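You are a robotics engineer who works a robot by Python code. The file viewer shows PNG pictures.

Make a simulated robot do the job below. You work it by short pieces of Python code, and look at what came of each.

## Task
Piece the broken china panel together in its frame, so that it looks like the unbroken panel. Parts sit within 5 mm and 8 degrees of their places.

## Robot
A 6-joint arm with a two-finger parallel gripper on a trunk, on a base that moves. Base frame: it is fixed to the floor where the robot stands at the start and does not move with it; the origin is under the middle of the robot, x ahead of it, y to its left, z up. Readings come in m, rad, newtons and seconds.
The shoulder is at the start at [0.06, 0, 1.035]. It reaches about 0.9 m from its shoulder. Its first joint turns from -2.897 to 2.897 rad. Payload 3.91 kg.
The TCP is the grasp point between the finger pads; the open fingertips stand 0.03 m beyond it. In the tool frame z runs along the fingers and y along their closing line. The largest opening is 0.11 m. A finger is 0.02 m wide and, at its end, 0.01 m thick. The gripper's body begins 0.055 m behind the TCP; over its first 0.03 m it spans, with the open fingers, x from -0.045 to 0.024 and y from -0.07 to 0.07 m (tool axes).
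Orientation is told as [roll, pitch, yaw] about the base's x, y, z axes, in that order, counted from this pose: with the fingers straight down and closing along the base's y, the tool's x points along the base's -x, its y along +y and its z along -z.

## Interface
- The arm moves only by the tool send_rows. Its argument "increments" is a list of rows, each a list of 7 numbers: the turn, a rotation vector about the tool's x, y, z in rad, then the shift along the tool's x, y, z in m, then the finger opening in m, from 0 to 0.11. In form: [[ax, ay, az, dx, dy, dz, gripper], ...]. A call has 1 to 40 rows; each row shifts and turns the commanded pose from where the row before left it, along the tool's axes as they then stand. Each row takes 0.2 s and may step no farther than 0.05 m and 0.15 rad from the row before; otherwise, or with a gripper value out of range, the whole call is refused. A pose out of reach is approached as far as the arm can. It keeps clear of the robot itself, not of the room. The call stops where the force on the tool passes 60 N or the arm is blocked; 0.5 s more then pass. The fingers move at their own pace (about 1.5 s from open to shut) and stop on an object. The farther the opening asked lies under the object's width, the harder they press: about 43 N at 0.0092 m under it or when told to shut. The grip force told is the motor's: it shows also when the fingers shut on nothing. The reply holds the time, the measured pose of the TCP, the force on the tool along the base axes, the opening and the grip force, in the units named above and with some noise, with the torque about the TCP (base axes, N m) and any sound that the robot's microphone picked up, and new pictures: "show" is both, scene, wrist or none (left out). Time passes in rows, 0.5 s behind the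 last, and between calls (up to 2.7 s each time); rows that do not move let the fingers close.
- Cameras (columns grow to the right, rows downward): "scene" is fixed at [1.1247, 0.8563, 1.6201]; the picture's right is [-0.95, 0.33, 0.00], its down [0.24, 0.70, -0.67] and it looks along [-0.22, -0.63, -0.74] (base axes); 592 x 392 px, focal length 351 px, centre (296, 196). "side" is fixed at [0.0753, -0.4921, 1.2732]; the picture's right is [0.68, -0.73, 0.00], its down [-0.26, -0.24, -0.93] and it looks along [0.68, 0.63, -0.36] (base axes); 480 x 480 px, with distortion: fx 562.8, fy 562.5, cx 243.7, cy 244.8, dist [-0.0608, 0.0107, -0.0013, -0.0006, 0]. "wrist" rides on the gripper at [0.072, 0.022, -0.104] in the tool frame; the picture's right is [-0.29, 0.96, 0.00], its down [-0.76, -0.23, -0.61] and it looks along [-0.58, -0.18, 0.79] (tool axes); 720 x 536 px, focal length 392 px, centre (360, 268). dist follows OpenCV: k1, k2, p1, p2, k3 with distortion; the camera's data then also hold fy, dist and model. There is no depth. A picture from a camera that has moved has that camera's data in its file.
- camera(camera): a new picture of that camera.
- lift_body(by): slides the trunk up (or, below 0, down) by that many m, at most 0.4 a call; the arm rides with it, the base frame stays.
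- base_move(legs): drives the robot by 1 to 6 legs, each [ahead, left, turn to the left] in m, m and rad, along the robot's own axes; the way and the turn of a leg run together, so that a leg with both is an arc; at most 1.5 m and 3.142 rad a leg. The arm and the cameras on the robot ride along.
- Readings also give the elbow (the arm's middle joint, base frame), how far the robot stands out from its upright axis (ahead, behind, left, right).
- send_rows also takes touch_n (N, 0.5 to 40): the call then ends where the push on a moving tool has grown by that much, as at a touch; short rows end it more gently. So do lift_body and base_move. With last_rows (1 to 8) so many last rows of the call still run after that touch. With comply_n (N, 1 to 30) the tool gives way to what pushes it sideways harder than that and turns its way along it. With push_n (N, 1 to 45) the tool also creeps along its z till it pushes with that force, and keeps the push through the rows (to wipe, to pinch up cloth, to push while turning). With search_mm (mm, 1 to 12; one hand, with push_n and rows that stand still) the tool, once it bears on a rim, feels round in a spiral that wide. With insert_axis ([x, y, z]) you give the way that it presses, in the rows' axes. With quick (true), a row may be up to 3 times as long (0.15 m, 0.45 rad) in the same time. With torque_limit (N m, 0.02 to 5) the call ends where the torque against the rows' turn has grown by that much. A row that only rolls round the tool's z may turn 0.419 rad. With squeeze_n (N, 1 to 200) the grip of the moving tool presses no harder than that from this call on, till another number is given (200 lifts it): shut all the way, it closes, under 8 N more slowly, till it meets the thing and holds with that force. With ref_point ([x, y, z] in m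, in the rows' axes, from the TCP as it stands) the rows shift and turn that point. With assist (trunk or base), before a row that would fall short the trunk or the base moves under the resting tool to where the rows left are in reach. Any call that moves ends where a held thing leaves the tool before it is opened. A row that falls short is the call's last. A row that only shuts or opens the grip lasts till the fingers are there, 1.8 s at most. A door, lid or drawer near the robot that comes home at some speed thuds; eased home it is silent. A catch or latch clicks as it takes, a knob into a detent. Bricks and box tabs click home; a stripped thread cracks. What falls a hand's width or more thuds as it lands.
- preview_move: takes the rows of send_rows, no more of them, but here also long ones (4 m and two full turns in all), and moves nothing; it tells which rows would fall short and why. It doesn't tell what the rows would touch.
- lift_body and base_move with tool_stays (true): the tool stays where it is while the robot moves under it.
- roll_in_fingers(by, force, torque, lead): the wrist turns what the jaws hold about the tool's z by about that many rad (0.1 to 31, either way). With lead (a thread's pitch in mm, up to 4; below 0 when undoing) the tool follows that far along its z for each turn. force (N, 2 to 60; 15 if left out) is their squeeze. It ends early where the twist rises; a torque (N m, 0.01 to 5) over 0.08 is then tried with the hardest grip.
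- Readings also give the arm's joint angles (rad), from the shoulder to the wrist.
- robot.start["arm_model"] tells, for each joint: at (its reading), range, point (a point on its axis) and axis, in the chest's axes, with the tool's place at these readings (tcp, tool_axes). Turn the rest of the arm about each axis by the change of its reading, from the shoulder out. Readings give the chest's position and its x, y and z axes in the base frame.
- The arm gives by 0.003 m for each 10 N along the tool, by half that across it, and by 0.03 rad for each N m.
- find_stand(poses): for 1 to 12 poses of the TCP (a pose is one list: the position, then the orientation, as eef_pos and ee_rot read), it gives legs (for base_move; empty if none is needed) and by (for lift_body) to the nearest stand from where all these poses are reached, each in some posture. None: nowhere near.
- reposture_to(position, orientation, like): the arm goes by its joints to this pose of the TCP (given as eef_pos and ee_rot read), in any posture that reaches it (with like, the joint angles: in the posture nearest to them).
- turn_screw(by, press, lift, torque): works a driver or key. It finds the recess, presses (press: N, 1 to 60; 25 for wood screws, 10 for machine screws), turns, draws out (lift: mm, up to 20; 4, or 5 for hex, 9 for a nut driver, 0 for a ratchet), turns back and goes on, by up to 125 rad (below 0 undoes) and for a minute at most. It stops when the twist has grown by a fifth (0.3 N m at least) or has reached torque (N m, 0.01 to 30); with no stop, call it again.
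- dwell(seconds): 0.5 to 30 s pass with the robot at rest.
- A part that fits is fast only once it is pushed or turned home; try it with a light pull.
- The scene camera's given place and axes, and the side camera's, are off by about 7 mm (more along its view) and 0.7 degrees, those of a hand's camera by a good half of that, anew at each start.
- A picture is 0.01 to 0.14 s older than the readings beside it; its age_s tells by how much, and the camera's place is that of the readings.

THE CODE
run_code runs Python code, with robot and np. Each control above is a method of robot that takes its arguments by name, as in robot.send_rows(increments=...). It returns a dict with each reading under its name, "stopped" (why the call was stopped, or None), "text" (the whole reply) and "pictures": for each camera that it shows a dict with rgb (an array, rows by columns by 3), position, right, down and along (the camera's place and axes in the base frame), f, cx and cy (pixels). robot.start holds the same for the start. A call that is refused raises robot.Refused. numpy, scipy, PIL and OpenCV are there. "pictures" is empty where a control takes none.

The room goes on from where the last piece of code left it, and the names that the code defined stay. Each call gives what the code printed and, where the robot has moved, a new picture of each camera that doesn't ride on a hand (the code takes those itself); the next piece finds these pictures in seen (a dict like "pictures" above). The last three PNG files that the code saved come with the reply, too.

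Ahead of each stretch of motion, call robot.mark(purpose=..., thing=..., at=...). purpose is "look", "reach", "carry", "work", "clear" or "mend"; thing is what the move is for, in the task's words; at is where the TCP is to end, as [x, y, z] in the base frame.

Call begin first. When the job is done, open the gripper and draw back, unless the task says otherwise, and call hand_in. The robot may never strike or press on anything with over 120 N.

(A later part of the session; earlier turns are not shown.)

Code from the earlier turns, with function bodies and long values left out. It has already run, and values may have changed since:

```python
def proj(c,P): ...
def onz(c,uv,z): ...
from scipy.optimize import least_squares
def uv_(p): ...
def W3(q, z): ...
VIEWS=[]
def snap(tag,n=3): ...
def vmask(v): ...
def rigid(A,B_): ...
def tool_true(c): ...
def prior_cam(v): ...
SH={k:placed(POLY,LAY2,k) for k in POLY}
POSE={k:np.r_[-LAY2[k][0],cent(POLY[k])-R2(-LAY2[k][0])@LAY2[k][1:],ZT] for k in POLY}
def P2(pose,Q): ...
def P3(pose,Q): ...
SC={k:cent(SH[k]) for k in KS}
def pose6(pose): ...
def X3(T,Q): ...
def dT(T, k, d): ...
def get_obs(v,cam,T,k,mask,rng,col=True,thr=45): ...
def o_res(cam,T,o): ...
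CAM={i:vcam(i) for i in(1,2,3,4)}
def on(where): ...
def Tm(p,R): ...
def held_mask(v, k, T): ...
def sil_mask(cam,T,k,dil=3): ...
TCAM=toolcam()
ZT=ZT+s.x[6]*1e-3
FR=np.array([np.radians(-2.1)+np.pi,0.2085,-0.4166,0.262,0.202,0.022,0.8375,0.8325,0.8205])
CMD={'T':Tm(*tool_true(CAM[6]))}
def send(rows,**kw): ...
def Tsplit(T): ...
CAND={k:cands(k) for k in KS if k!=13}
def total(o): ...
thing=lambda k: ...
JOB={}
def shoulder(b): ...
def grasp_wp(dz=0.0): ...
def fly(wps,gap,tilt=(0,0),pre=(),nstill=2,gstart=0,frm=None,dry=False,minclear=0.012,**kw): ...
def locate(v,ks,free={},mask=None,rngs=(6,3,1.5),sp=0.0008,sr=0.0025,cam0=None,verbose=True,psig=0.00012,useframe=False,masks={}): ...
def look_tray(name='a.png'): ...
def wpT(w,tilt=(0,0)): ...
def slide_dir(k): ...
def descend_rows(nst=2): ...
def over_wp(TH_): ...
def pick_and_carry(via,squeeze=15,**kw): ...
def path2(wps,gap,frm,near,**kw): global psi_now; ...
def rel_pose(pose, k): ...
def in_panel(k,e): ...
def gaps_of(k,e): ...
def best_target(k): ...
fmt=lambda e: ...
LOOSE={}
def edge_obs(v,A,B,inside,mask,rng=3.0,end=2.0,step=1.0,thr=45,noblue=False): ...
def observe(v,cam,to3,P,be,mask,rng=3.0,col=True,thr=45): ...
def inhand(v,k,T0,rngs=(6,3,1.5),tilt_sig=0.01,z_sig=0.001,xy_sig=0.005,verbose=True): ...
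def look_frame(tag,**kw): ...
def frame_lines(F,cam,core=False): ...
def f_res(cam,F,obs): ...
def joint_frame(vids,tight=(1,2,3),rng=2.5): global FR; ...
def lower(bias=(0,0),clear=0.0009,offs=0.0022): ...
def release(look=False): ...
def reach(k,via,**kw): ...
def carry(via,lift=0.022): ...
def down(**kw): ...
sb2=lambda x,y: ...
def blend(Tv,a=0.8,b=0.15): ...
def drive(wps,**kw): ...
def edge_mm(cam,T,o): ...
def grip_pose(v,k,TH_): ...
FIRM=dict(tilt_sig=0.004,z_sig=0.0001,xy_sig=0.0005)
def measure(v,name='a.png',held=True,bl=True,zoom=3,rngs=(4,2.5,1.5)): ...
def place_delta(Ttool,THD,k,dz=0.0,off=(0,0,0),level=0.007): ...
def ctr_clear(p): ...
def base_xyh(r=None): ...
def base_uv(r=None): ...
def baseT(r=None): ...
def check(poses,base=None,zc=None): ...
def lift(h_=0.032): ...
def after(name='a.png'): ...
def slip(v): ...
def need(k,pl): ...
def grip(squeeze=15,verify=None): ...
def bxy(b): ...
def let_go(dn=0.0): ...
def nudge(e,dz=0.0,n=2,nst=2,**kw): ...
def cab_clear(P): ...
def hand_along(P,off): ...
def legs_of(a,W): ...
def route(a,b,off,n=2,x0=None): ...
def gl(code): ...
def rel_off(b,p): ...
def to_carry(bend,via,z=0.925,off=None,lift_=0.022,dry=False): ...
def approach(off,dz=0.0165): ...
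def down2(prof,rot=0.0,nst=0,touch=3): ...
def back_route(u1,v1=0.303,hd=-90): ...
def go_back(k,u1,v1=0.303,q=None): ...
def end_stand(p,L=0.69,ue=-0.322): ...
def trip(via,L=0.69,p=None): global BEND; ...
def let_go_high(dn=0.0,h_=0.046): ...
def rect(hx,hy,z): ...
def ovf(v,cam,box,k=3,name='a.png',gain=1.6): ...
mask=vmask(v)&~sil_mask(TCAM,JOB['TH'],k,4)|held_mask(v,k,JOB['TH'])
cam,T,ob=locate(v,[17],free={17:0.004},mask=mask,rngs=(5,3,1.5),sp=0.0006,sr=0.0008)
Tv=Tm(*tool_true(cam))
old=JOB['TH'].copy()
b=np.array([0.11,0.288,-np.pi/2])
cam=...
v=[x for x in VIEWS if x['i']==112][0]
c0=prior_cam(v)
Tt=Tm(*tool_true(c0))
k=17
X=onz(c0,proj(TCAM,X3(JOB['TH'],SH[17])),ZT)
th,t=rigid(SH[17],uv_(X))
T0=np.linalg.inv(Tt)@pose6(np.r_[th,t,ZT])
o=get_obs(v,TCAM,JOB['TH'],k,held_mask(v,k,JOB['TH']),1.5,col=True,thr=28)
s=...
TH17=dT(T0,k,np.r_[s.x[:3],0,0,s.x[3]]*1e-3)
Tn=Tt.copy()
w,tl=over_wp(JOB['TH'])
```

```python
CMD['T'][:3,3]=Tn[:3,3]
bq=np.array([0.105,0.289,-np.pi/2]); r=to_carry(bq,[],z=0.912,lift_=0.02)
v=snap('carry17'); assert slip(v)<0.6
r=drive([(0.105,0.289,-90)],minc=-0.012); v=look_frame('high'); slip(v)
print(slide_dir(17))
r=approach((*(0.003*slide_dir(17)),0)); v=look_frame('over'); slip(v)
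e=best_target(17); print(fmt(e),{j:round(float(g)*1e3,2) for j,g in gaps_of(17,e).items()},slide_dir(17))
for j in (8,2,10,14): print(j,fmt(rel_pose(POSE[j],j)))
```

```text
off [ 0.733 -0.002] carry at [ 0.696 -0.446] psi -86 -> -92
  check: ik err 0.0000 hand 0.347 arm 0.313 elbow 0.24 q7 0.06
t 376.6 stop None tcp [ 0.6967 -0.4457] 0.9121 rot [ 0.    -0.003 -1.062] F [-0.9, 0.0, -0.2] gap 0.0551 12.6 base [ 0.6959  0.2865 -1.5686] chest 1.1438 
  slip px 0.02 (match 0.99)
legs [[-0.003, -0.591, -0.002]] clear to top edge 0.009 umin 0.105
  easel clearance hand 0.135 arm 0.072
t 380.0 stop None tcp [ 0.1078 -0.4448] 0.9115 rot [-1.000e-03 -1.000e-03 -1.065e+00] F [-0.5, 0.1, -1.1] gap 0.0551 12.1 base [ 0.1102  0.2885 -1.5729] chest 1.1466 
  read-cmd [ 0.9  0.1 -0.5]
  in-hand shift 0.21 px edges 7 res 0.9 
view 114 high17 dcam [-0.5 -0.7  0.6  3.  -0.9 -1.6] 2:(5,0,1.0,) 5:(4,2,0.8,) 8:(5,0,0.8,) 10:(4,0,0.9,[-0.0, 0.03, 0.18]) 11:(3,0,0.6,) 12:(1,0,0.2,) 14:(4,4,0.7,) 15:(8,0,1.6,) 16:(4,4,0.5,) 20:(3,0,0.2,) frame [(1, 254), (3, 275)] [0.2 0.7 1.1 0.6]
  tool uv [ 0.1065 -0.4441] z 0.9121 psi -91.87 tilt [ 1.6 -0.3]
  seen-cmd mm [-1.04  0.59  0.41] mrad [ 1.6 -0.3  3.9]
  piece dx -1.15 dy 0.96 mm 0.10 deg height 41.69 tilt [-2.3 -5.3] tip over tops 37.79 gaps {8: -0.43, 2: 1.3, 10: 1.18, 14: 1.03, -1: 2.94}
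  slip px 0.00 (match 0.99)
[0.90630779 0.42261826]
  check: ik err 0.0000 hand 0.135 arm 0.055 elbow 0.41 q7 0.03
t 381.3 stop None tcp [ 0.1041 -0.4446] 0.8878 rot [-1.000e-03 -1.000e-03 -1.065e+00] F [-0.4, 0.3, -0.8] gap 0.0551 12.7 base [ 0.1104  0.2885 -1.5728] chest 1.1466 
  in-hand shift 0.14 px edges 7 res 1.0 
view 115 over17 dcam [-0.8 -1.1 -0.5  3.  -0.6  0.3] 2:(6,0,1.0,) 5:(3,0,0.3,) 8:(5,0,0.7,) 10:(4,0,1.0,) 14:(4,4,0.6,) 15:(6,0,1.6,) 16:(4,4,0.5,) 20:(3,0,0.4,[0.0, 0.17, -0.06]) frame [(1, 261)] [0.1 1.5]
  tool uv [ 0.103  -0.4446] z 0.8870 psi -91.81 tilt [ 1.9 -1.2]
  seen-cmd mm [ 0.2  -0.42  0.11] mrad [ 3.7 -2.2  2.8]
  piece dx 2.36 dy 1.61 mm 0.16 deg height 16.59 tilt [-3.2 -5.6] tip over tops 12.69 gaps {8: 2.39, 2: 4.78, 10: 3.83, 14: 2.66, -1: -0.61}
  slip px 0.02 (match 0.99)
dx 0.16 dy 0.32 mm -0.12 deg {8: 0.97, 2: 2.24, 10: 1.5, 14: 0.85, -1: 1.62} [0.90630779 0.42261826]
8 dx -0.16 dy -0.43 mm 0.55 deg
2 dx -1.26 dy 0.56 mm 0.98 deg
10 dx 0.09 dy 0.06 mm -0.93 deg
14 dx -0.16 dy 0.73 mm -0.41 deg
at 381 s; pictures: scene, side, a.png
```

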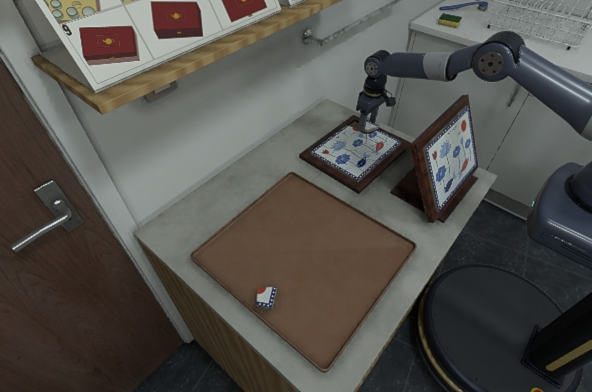

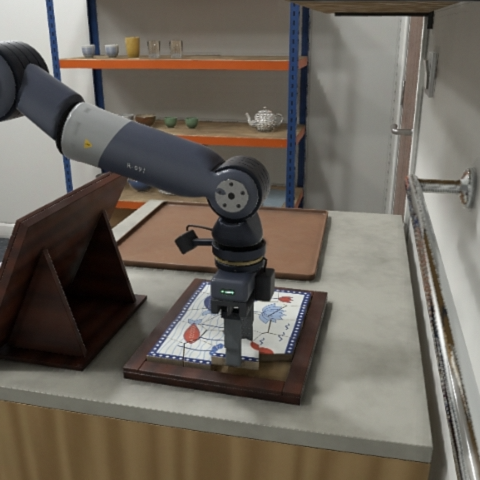

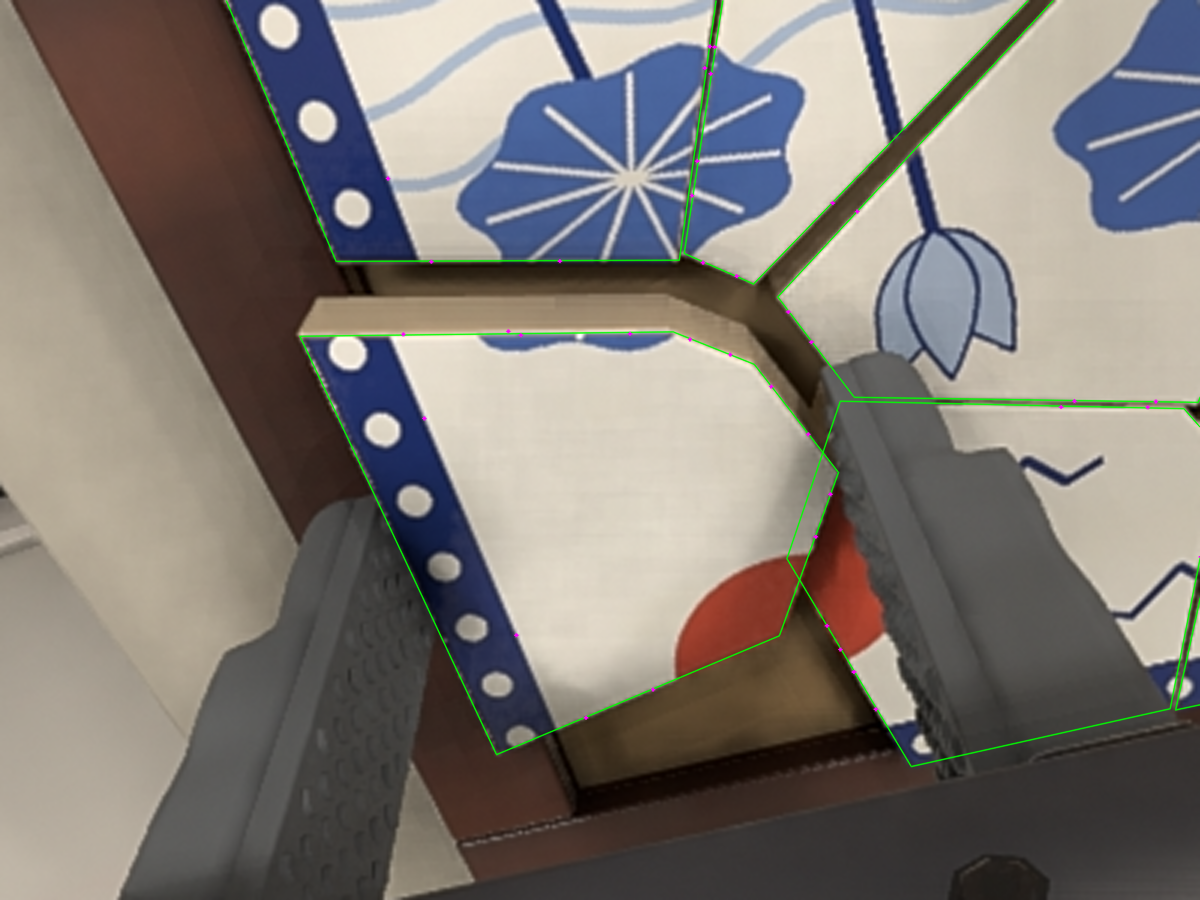

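```python
r=down2([(13.8,2.3,1.5),(11.5,2.1,1.3),(9.6,1.6,1.0),(8.3,0.7,0.4),(7.4,0.1,-0.05),(6.6,-0.05,-0.15),(5.9,-0.05,-0.15),(5.4,-0.05,-0.15)],rot=-0.1,nst=2)
```

```text
t 383.5 stop None tcp [ 0.1065 -0.442 ] 0.8752 rot [-1.000e-03 -1.000e-03 -1.065e+00] F [-0.3, 0.2, -0.4] gap 0.0551 11.9 base [ 0.1103  0.2885 -1.5728] chest 1.1466 
  in-hand shift 0.25 px edges 6 res 0.9 
view 116 down17 dcam [-0.9 -0.2  0.4 -3.4 -2.5 -1.1] 2:(5,0,1.2,) 5:(1,0,0.1,) 8:(4,0,1.4,[0.01, 0.05, -0.68]) 10:(4,0,1.4,[0.08, 0.17, 0.04]) 14:(3,4,0.8,[-0.21, 0.64, 0.33]) 15:(6,0,0.9,) 16:(3,0,0.4,[0.19, -0.09, -0.02]) 20:(3,0,0.8,[-0.12, 0.17, -0.26]) frame [(1, 271)] [-0.2 -0.8]
  tool uv [ 0.1049 -0.4422] z 0.8764 psi -91.88 tilt [-4.6 -1.4]
  seen-cmd mm [-0.44  0.72  0.7 ] mrad [-3.2 -2.1  5.8]
  piece dx 0.59 dy -0.73 mm 0.09 deg height 6.09 tilt [-3.4  0.8] tip over tops 2.17 gaps {8: 2.07, 2: 2.35, 10: 1.1, 14: 0.73, -1: 1.2}
  slip px 0.02 (match 0.99)
{8: 'dx -0.19 dy -0.47 mm -0.75 deg', 2: 'dx -1.35 dy 0.67 mm 0.72 deg', 10: 'dx -0.06 dy -0.05 mm -0.85 deg', 14: 'dx -0.28 dy 0.07 mm 0.22 deg'}
at 384 s; pictures: scene, side, a.png
```

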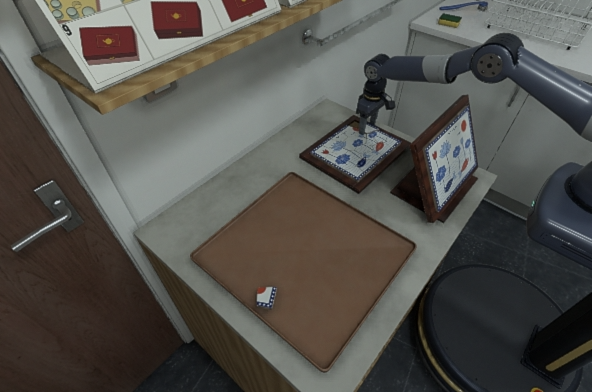

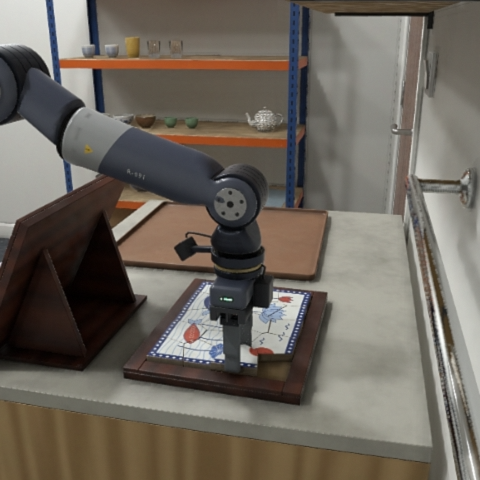

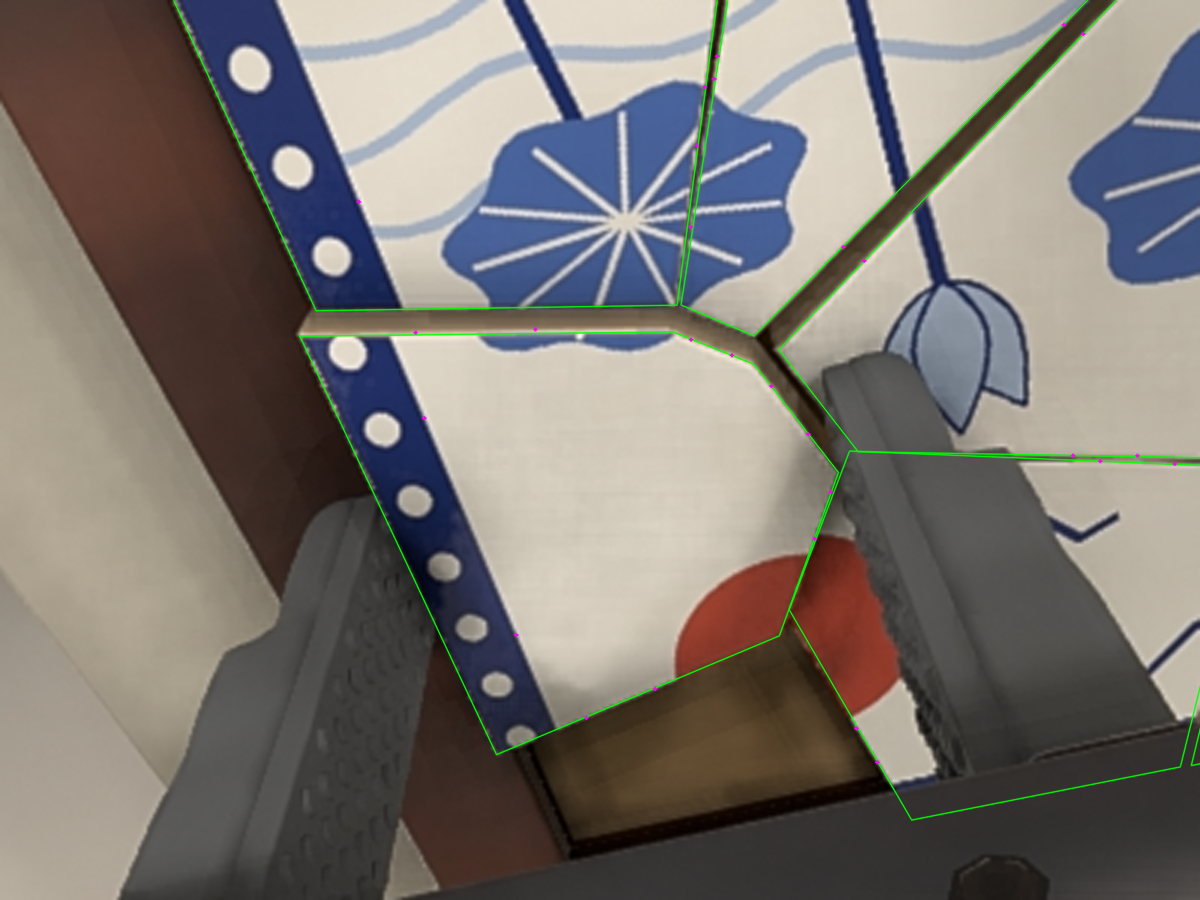

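```python
rows,op=release(); h_=0.04
r=send([[0,0,0,0,0.0006,0.0001,0.0]]+rows+[[0,0,0,0,0,-h_*f,op] for f in(0.07,0.23,0.35,0.25,0.1)])
POSE[8]=POSE[8].copy(); LOOSE.update({8:0.002,2:0.001,14:0.001,10:0.001}); v=after()
e=best_target(9); print(fmt(e),{j:round(float(g)*1e3,2) for j,g in gaps_of(9,e).items()},slide_dir(9))
pl=set(on('frame'))
for q in [q for q in sorted(CAND[9],key=lambda q:q['cost'])][:14]:
    a=np.degrees(np.arctan2(q['n'][1],q['n'][0]))-90
    print(q['kind'],round(q['w']*1e3,1),round(q['cost'],2),q['blk']&pl,round(q['rim']*1e3,1),np.round(q['c']*1e3,1),P2(POSE[9],q['c']).round(4),P2(FR,q['c']).round(3),'psi %.0f %.0f'%((a+np.degrees(POSE[9][0])+180)%360-180,(a+np.degrees(FR[0])+180)%360-180))
print(SC[9],SH[9])
```

```text
t 385.6 stop None tcp [ 0.1068 -0.4418] 0.9162 rot [-2.000e-03  1.000e-03 -1.065e+00] F [-0.6, 0.4, 0.1] gap 0.0608 0.1 base [ 0.1103  0.2886 -1.5728] chest 1.1466 
view 117 after17 dcam [-0.3 -0.8 -0.  -0.2 -0.4 -1.4] 2:(6,0,1.0,[-0.15, 0.01, 0.1]) 5:(3,2,0.8,) 8:(7,1,0.6,[0.11, -0.16, 0.76]) 10:(5,0,0.9,) 11:(3,0,0.6,[0.01, 0.01, 0.17]) 12:(2,0,0.1,) 14:(4,4,0.8,[0.15, 0.12, 0.05]) 15:(7,0,1.3,[0.05, -0.04, 0.2]) 16:(4,3,0.5,) 17:(6,5,0.8,[0.46, 0.43, 0.05]) 20:(3,0,0.0,) frame [(1, 269), (3, 267)] [ 0.6  0.8 -0.4  0.2]
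  tool uv [ 0.1056 -0.4423] z 0.9157 psi -91.88 tilt [-1.1  1.4]
  seen-cmd mm [-0.03 -0.04 -0.52] mrad [0.7 1.  5. ]
   {17: 'dx -0.02 dy -0.88 mm 0.18 deg', 8: 'dx -0.21 dy -0.28 mm 0.70 deg', 2: 'dx -1.22 dy 0.59 mm 0.92 deg', 10: 'dx -0.19 dy 0.02 mm -0.85 deg', 14: 'dx -0.47 dy 0.03 mm 0.32 deg'} gaps {8: 1.51, 2: 1.59, 10: 0.61, 14: 0.52, -1: 1.75}
dx 0.02 dy -0.20 mm -0.31 deg {8: 1.18, 17: 1.74, -1: 1.71, -2: 1.57} [0.5       0.8660254]
w1-3(12) 41.5 0.29 {17} -0.1 [111.6  79.8] [ 0.8115 -0.2698] [ 0.094 -0.493] psi -144 4
w0-2(14) 50.3 0.39 {8} -8.0 [105.7  72. ] [ 0.8103 -0.2795] [ 0.1   -0.486] psi 127 -85
w1-3(12) 41.1 0.39 {17} -1.6 [113.6  80. ] [ 0.8131 -0.2686] [ 0.092 -0.494] psi -144 4
w1-3(12) 41.9 0.39 {17} 1.4 [109.7  79.6] [ 0.8099 -0.2709] [ 0.096 -0.493] psi -144 4
w0-2(14) 49.8 0.49 {8} -9.0 [106.  70.] [ 0.8115 -0.2811] [ 0.1   -0.484] psi 127 -85
w0-2(14) 50.8 0.49 {8} -7.0 [105.5  74. ] [ 0.8091 -0.2779] [ 0.1   -0.488] psi 127 -85
w1-3(12) 40.6 0.49 {17} -3.1 [115.6  80.2] [ 0.8147 -0.2674] [ 0.09  -0.494] psi -144 4
w1-3(12) 42.3 0.49 {17} 2.9 [107.7  79.4] [ 0.8082 -0.2721] [ 0.098 -0.493] psi -144 4
w0-2(14) 49.3 0.59 {8} -10.0 [106.2  68. ] [ 0.8127 -0.2827] [ 0.099 -0.482] psi 127 -85
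w0-2(14) 51.3 0.59 {8} -5.9 [105.2  75.9] [ 0.8079 -0.2763] [ 0.1  -0.49] psi 127 -85
w1-3(12) 40.2 0.59 {17} -4.6 [117.6  80.4] [ 0.8163 -0.2662] [ 0.088 -0.494] psi -144 4
w1-3(12) 42.7 0.59 {17} 4.4 [105.7  79.2] [ 0.8066 -0.2733] [ 0.1   -0.493] psi -144 4
w0-2(14) 48.8 0.69 {8, 17} -11.0 [106.5  66. ] [ 0.8139 -0.2843] [ 0.099 -0.48 ] psi 127 -85
w0-2(14) 51.8 0.69 {8} -4.9 [105.   77.9] [ 0.8066 -0.2747] [ 0.1   -0.492] psi 127 -85
[0.10360385 0.07977203] [[0.07429343 0.09941617]
 [0.08572434 0.05442825]
 [0.12941617 0.06345993]
 [0.12941617 0.09941617]]
at 386 s; pictures: scene, side, a.png
```

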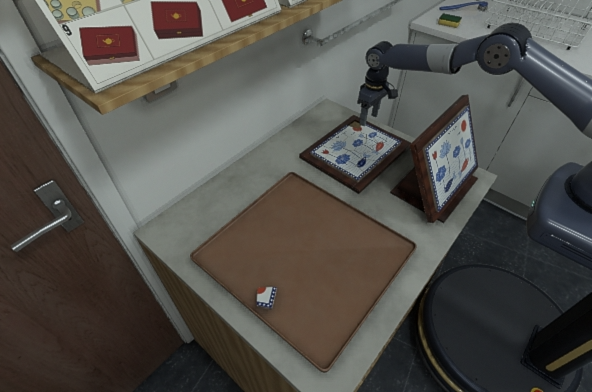

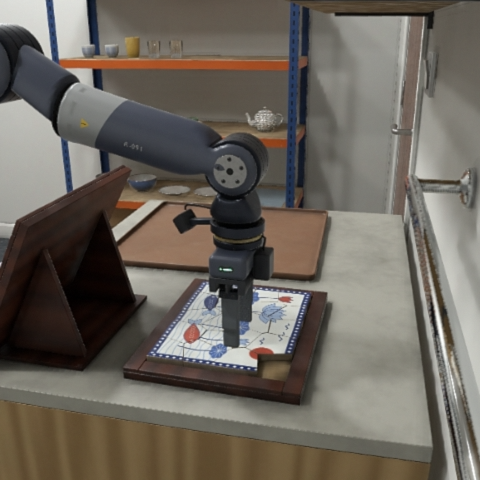

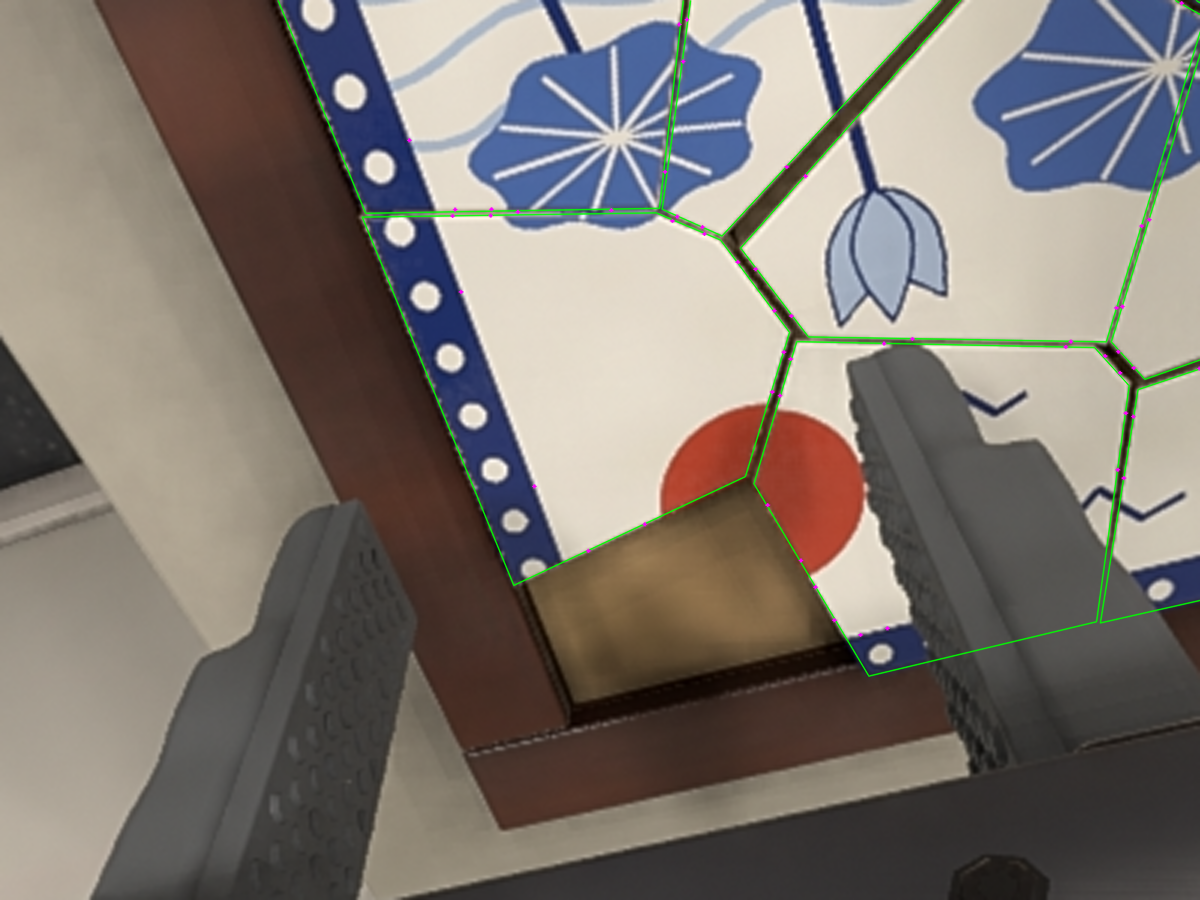

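```python
cs=sorted(CAND[9],key=lambda q:q['cost']); qa=[q for q in cs if q['kind'].startswith('w1-3') and abs(q['c'][0]-0.1116)<0.0003][0]; qb=[q for q in cs if q['kind'].startswith('w1-3') and abs(q['c'][0]-0.1097)<0.0003][0]
Q9=dict(qa); Q9['c']=(qa['c']+qb['c'])/2; Q9['w']=(qa['w']+qb['w'])/2
robot.mark(purpose='reach',thing=thing(9),at=list(W3(P2(POSE[9],Q9['c']),ZT+0.026)))
r=drive([(0.42,0.300,-90)],minc=-0.012)
BEND=end_stand(P2(FR,Q9['c']),0.695,ue=-0.307); print(BEND,np.degrees(BEND[2]))
r=reach(9,via=[(0.66,-0.34,0.908,0.65)],q=Q9,bplace=BEND,flip=1); v=look_tray()
```

```text
legs [[-0.012, 0.31, 0.002]] clear to top edge 0.010 umin 0.110
  easel clearance hand 0.126 arm 0.077
t 387.8 stop None tcp [ 0.4155 -0.4304] 0.9163 rot [-2.000e-03  1.000e-03 -1.065e+00] F [-0.5, -0.2, 0.3] gap 0.0608 0.1 base [ 0.4201  0.3005 -1.5722] chest 1.1449 
  read-cmd [-0.3 -0.1  0.5]
[-0.307       0.07377981 -0.95459639] -54.69434448297339
9 w1-3(12) w 41.7 DROP pick [ 0.811 -0.27 ] reach 0.643 place [ 0.095 -0.493] reach 0.635 
  opts [[269.0, 0.0, -144.0, 4.0, 92.0, -59.0], [361.0, 180.0, 36.0, -176.0, -88.0, 121.0]]
  check: ik err 0.0000 hand 0.150 arm 0.098 elbow 0.46 q7 1.54
t 393.3 stop None tcp [ 0.8089 -0.269 ] 0.8816 rot [2.000e-03 1.000e-03 1.164e+00] F [-1.5, 0.4, 0.4] gap 0.0548 0.2 base [ 0.4198  0.3012 -1.5722] chest 1.1451 
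view 118 pre9 dcam [ 0.7  1.5 -0.7 -1.9 -1.7  0.1] 9:(4,8,0.5,) frame [] []
  tool uv [ 0.8104 -0.2679] z 0.8798 psi 35.98 tilt [-1.7  0.1]
  seen-cmd mm [-0.23  2.47  0.42] mrad [-1.7  0.1  1.6]
at 393 s; pictures: scene, side, a.png
```

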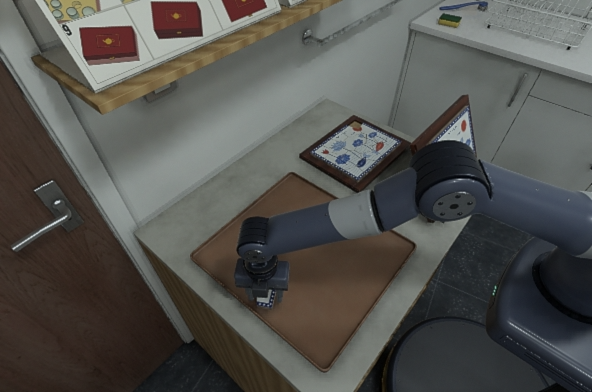

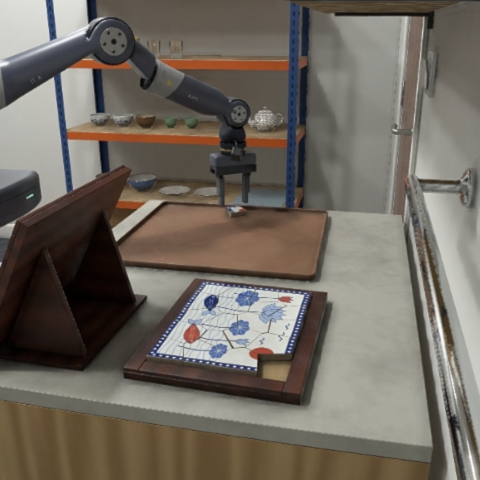

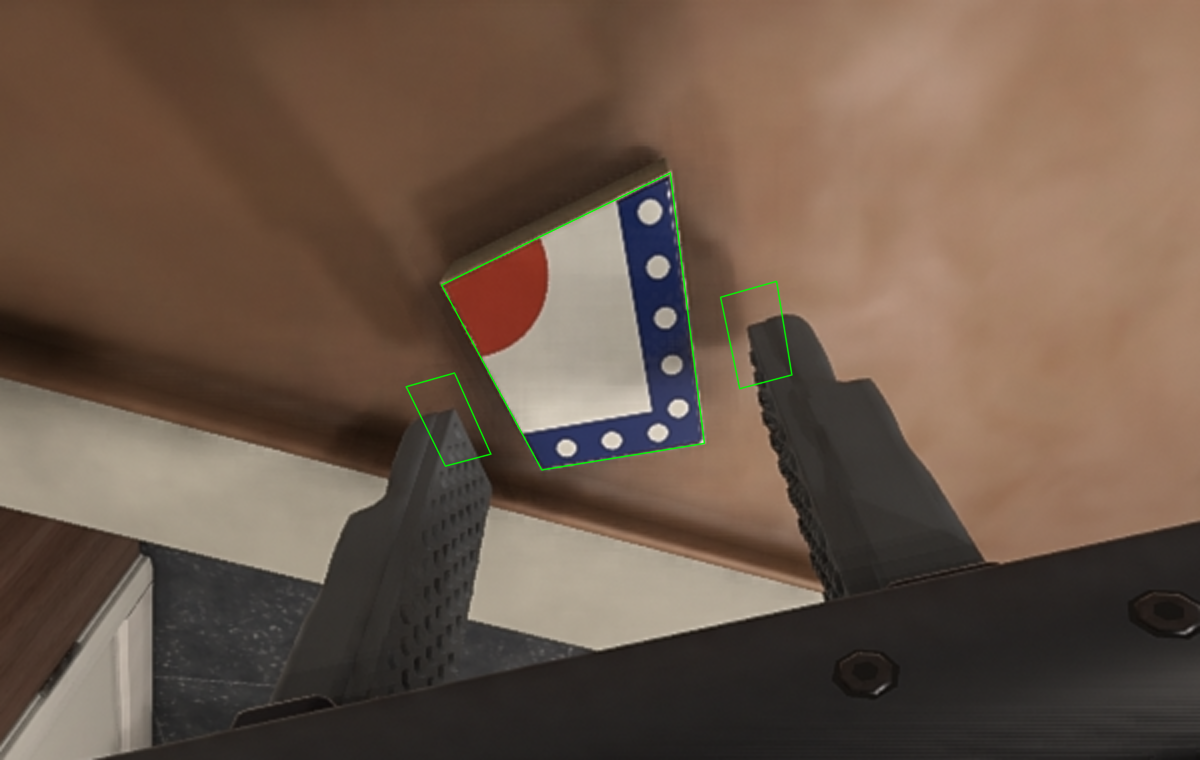

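```python
JOB['open']=0.0507
grip()
```

```text
t 394.4 stop None tcp [ 0.8109 -0.2706] 0.8632 rot [4.000e-03 1.000e-03 1.164e+00] F [1.1, -0.6, -0.2] gap 0.0503 0.0 base [ 0.4198  0.3012 -1.5722] chest 1.1451 
  height error 0.77 mm
t 395.8 stop None tcp [ 0.811  -0.2704] 0.8628 rot [4.000e-03 1.000e-03 1.164e+00] F [-0.8, -0.1, -0.1] gap 0.0413 12.5 base [ 0.4198  0.3012 -1.5722] chest 1.1451 
view 120 grip9 dcam [-0.   0.   0.9 -2.6 -2.2  0. ] 9:(5,6,1.0,[0.58, -0.01, 0.03]) frame [] []
  tool uv [ 0.8103 -0.2704] z 0.8636 psi 35.99 tilt [-3.  1.]
  in hand: centre [ 6.23  0.54 26.26] normal [ 3.1 -0.3] moved on closing [0.52 0.17] -0.17 edges [(0, '', [0.14, 0.09]), (0, 'c', [0.27, 0.25]), (1, '', [-0.14, -0.14]), (2, '', [0.07, 0.05]), (3, '', [-0.13, -0.11])]
  seen-cmd mm [-0.19 -0.02  0.24] mrad [-3.   1.   1.4]
  depth 3.74
at 396 s; pictures: scene, side, b.png
```

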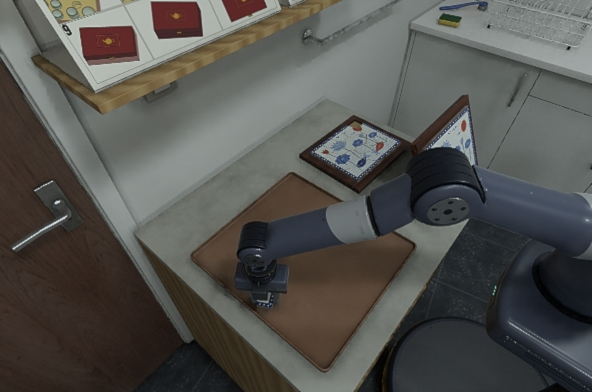

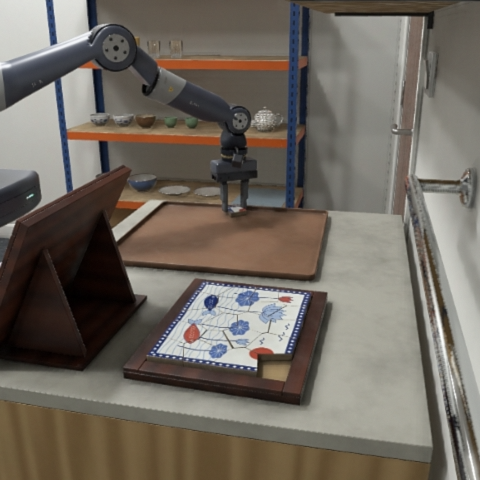

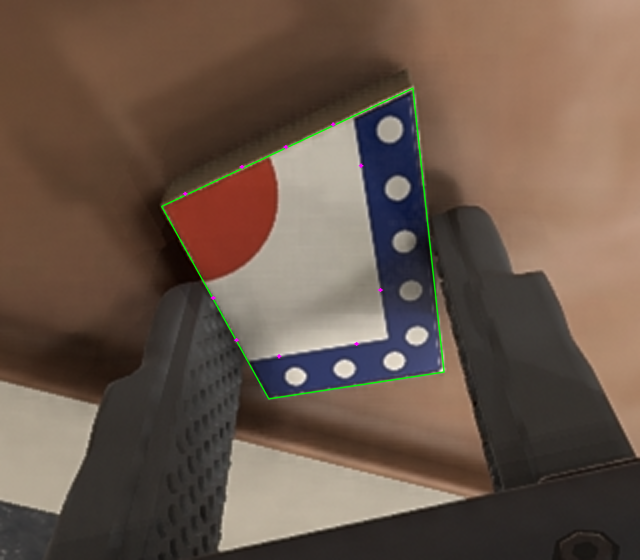

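```python
w,tl=over_wp(JOB['TH']); pe=end_stand(w,0.695,ue=-0.307); print(pe,cab_clear(pe[None]))
r=trip([(0.73,-0.31,0.91,0.25)],p=pe)
r=approach((*(0.0025*slide_dir(9)),0)); v=look_frame('over'); slip(v)
e=best_target(9); print(fmt(e),{j:round(float(g)*1e3,2) for j,g in gaps_of(9,e).items()},slide_dir(9))
for j in (8,17): print(j,fmt(rel_pose(POSE[j],j)))
```

```text
[-0.307       0.07186719 -0.95568677] [0.02416534]
off [0.695 0.   ] carry at [ 0.419 -0.394] psi 36 -> -211
  check: ik err 0.0000 hand 0.130 arm 0.109 elbow 0.64 q7 2.11
t 403.9 stop None tcp [ 0.4175 -0.3967] 0.9207 rot [-4.000e-03 -3.000e-03  3.141e+00] F [-0.1, -0.2, -0.4] gap 0.0413 12.5 base [ 0.42    0.2997 -1.5722] chest 1.1444 
base 0.845 hand 0.442 turn 35 cab 0.021 umin -0.307 hand v -0.495..-0.347 u min 0.093
[(np.float64(-0.217), np.float64(0.248), np.float64(-59.55)), (np.float64(-0.307), np.float64(0.072), np.float64(-54.757))]
  slip px 0.22 (match 0.85)
legs [[-0.118, -0.636, 0.533], [0.099, -0.171, 0.084]] clear to top edge 0.008 umin -0.307
  easel clearance hand 0.052 arm 0.074
t 408.9 stop None tcp [ 0.0989 -0.4992] 0.9216 rot [-0.004 -0.005 -2.523] F [-0.1, -0.5, -0.4] gap 0.0413 12.8 base [-0.3044  0.0697 -0.952 ] chest 1.1451 
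  read-cmd [ 3.1 -2.7  1.6]
  in-hand shift 0.17 px edges 5 res 0.7 
view 122 high9 dcam [ 0.5 -0.5 -0.9  0.1  0.5  1.9] 2:(4,0,1.1,) 4:(4,0,1.5,[0.19, 0.02, -0.19]) 8:(4,3,0.5,) 10:(5,0,1.0,) 14:(6,1,1.8,) 17:(8,3,1.3,) 18:(4,7,0.5,[-0.19, 0.02, 0.08]) 20:(3,0,1.0,) frame [(1, 191), (7, 32)] [-1.4 -0.2 -0.5 -1.1]
  tool uv [ 0.0983 -0.4994] z 0.9203 psi -175.15 tilt [0.8 5.8]
  seen-cmd mm [-0.19 -1.31 -0.8 ] mrad [0.8 5.8 8.3]
  piece dx -2.93 dy 5.50 mm 0.68 deg height 49.76 tilt [8.2 1.2] tip over tops 46.05 gaps {8: 0.13, 17: 7.86, -1: 4.58, -2: -4.29}
  slip px 0.09 (match 0.98)
  check: ik err 0.0000 hand 0.201 arm 0.144 elbow 0.71 q7 2.11
t 410.2 stop None tcp [ 0.0931 -0.4939] 0.8868 rot [-0.004 -0.006 -2.523] F [0.3, -0.3, 0.1] gap 0.0413 12.7 base [-0.3044  0.0698 -0.9519] chest 1.1451 
  in-hand shift 0.22 px edges 5 res 0.7 
view 123 over9 dcam [ 1.1 -0.5 -0.2 -1.2  1.8  1.7] 2:(4,0,1.0,) 4:(2,0,0.7,) 8:(4,2,0.8,) 10:(6,0,0.7,) 14:(6,4,0.7,) 17:(6,2,1.5,) 18:(2,4,0.3,) 20:(2,0,0.9,) frame [(1, 302)] [-0.6  1.2]
  tool uv [ 0.093  -0.4952] z 0.8866 psi -175.20 tilt [-0.9  7.4]
  seen-cmd mm [-1.08  0.54 -0.4 ] mrad [-1.9  8.6 11.2]
  piece dx 2.61 dy 1.54 mm 0.64 deg height 16.04 tilt [9.8 2.9] tip over tops 12.34 gaps {8: 4.42, 17: 2.85, -1: -0.95, -2: -0.3}
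  slip px 0.08 (match 0.98)
dx 0.03 dy -0.20 mm -0.31 deg {8: 1.14, 17: 1.79, -1: 1.71, -2: 1.57} [0.5       0.8660254]
8 dx -0.22 dy -0.25 mm 0.82 deg
17 dx 0.02 dy -0.85 mm 0.03 deg
at 410 s; pictures: scene, side, a.png
```

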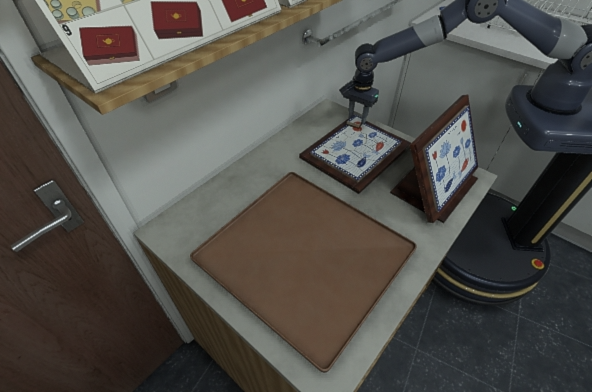

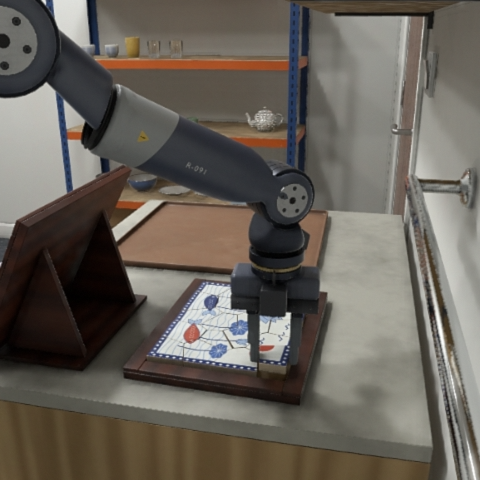

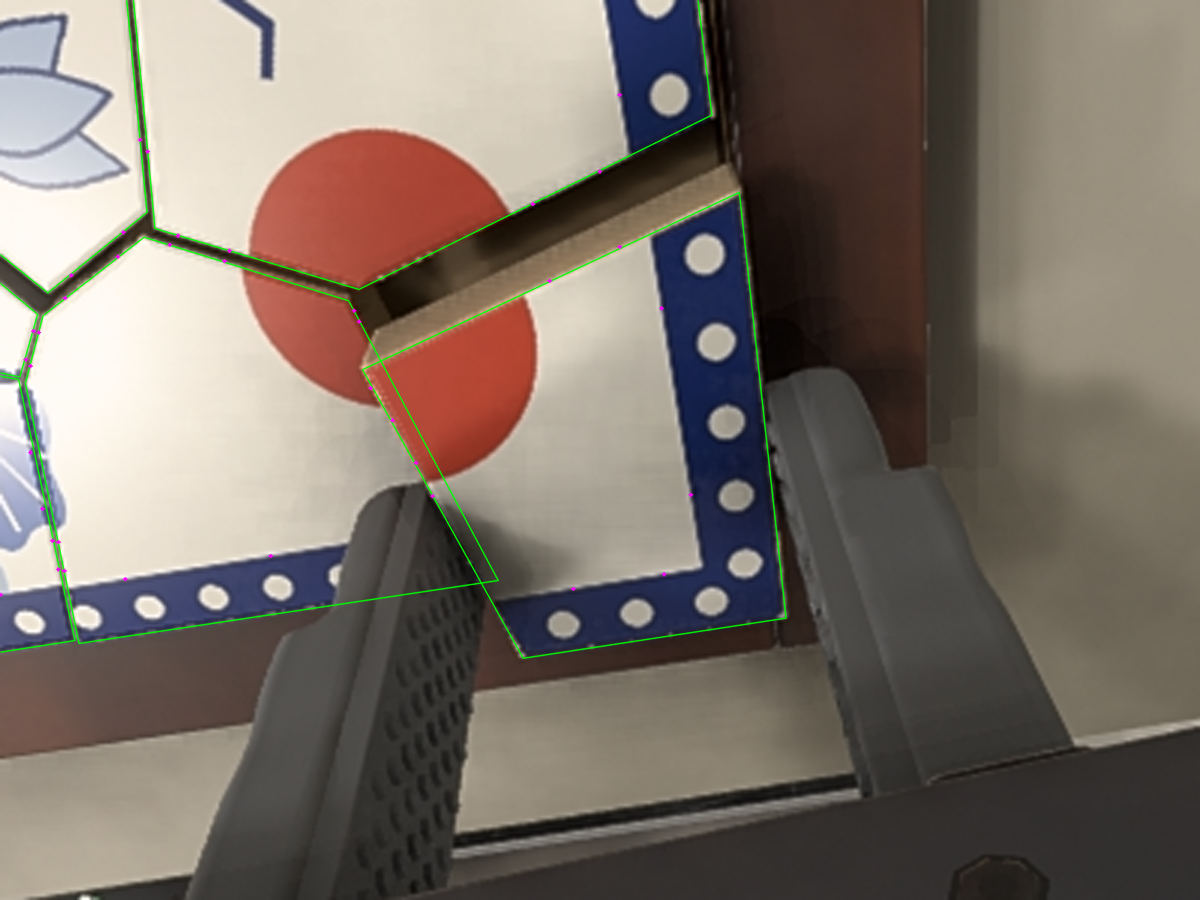

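```python
r=down2([(13.6,2.0,1.5),(11.5,1.6,1.3),(9.6,1.2,1.0),(8.3,0.5,0.3),(7.4,0.0,-0.3),(6.6,-0.05,-0.45),(5.9,-0.05,-0.45),(5.3,-0.05,-0.45)],rot=0.0,nst=2)
```

```text
t 412.4 stop None tcp [ 0.0974 -0.4922] 0.877 rot [ 0.003  0.007 -2.536] F [0.2, 0.1, -1.1] gap 0.0413 12.4 base [-0.3045  0.0698 -0.952 ] chest 1.1451 
  in-hand shift 0.27 px edges 4 res 0.6 
view 124 down9 dcam [ 0.6 -1.3  0.3  0.2  0.6 -0.3] 2:(4,0,0.9,) 4:(1,0,2.7,[0.04, 0.18, 0.05]) 8:(3,2,0.6,) 10:(5,0,0.8,) 14:(6,4,0.8,) 17:(6,2,1.0,) 18:(2,3,0.4,) 20:(2,0,0.7,) frame [(1, 290)] [-0.3  1.1]
  tool uv [ 0.0959 -0.4936] z 0.8763 psi -176.07 tilt [ 2.  -7.4]
  seen-cmd mm [ 0.17 -0.29  0.4 ] mrad [-1.6  2.3  5.4]
  piece dx -0.67 dy 0.08 mm -0.23 deg height 5.82 tilt [-5.  0.] tip over tops 2.03 gaps {8: 0.57, 17: 2.24, -1: 2.43, -2: 1.33}
  slip px 0.08 (match 0.98)
{8: 'dx -0.22 dy -0.25 mm 0.82 deg', 17: 'dx 0.06 dy -0.81 mm -0.05 deg'}
at 412 s; pictures: scene, side, a.png
```

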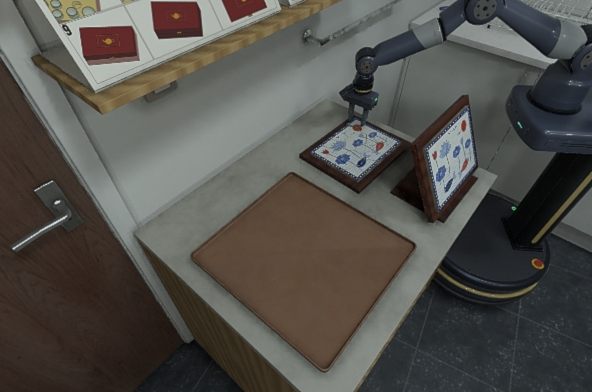

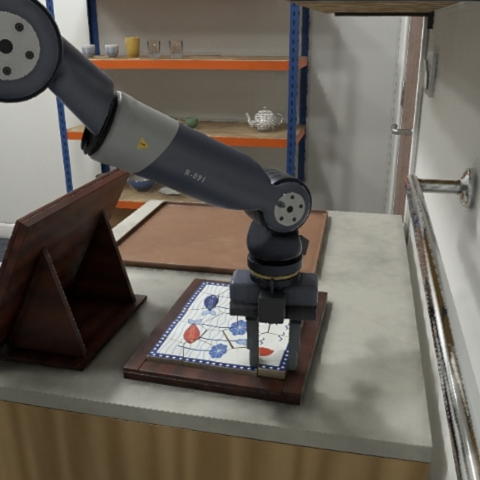

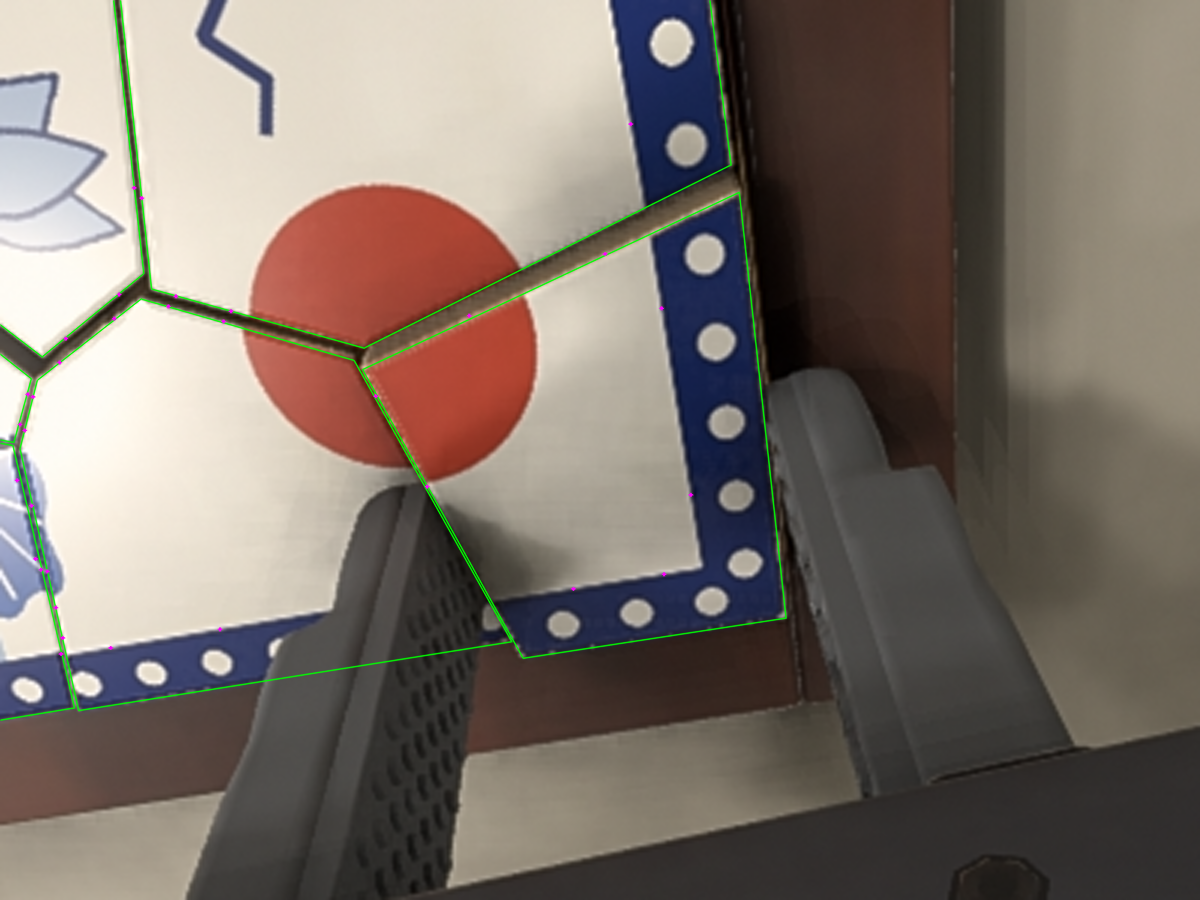

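```python
r=let_go_high(dn=0.0003); LOOSE.update({8:0.001,17:0.001}); v=after()
```

```text
t 414.6 stop None tcp [ 0.0969 -0.4908] 0.9229 rot [ 1.000e-03  7.000e-03 -2.536e+00] F [0.0, -0.3, 0.5] gap 0.047 0.2 base [-0.3044  0.0697 -0.952 ] chest 1.1451 
view 125 after9 dcam [ 1.3 -2.6 -0.   0.1 -0.5  0.7] 2:(4,0,1.0,) 4:(4,0,1.4,[0.23, -0.05, -0.19]) 8:(4,2,0.8,) 9:(4,8,0.6,[0.4, 0.22, 0.35]) 10:(5,0,1.1,) 14:(6,0,1.1,) 17:(7,3,1.1,[0.17, -0.1, 0.13]) 18:(4,7,0.4,[-0.15, -0.04, 0.09]) 20:(3,0,0.7,) frame [(1, 269), (7, 34)] [-1.6  1.2  0.5 -0.7]
  tool uv [ 0.0961 -0.4939] z 0.9221 psi -175.98 tilt [ 3.  -7.4]
  seen-cmd mm [ 0.69 -0.43  0.06] mrad [-0.3  2.   6.1]
   {9: 'dx -1.12 dy 0.07 mm 0.44 deg', 8: 'dx -0.32 dy -0.15 mm 0.87 deg', 17: 'dx -0.04 dy -0.64 mm 0.19 deg'} gaps {8: 0.42, 17: 2.09, -1: 2.84, -2: 1.25}
at 415 s; pictures: scene, side, a.png
```

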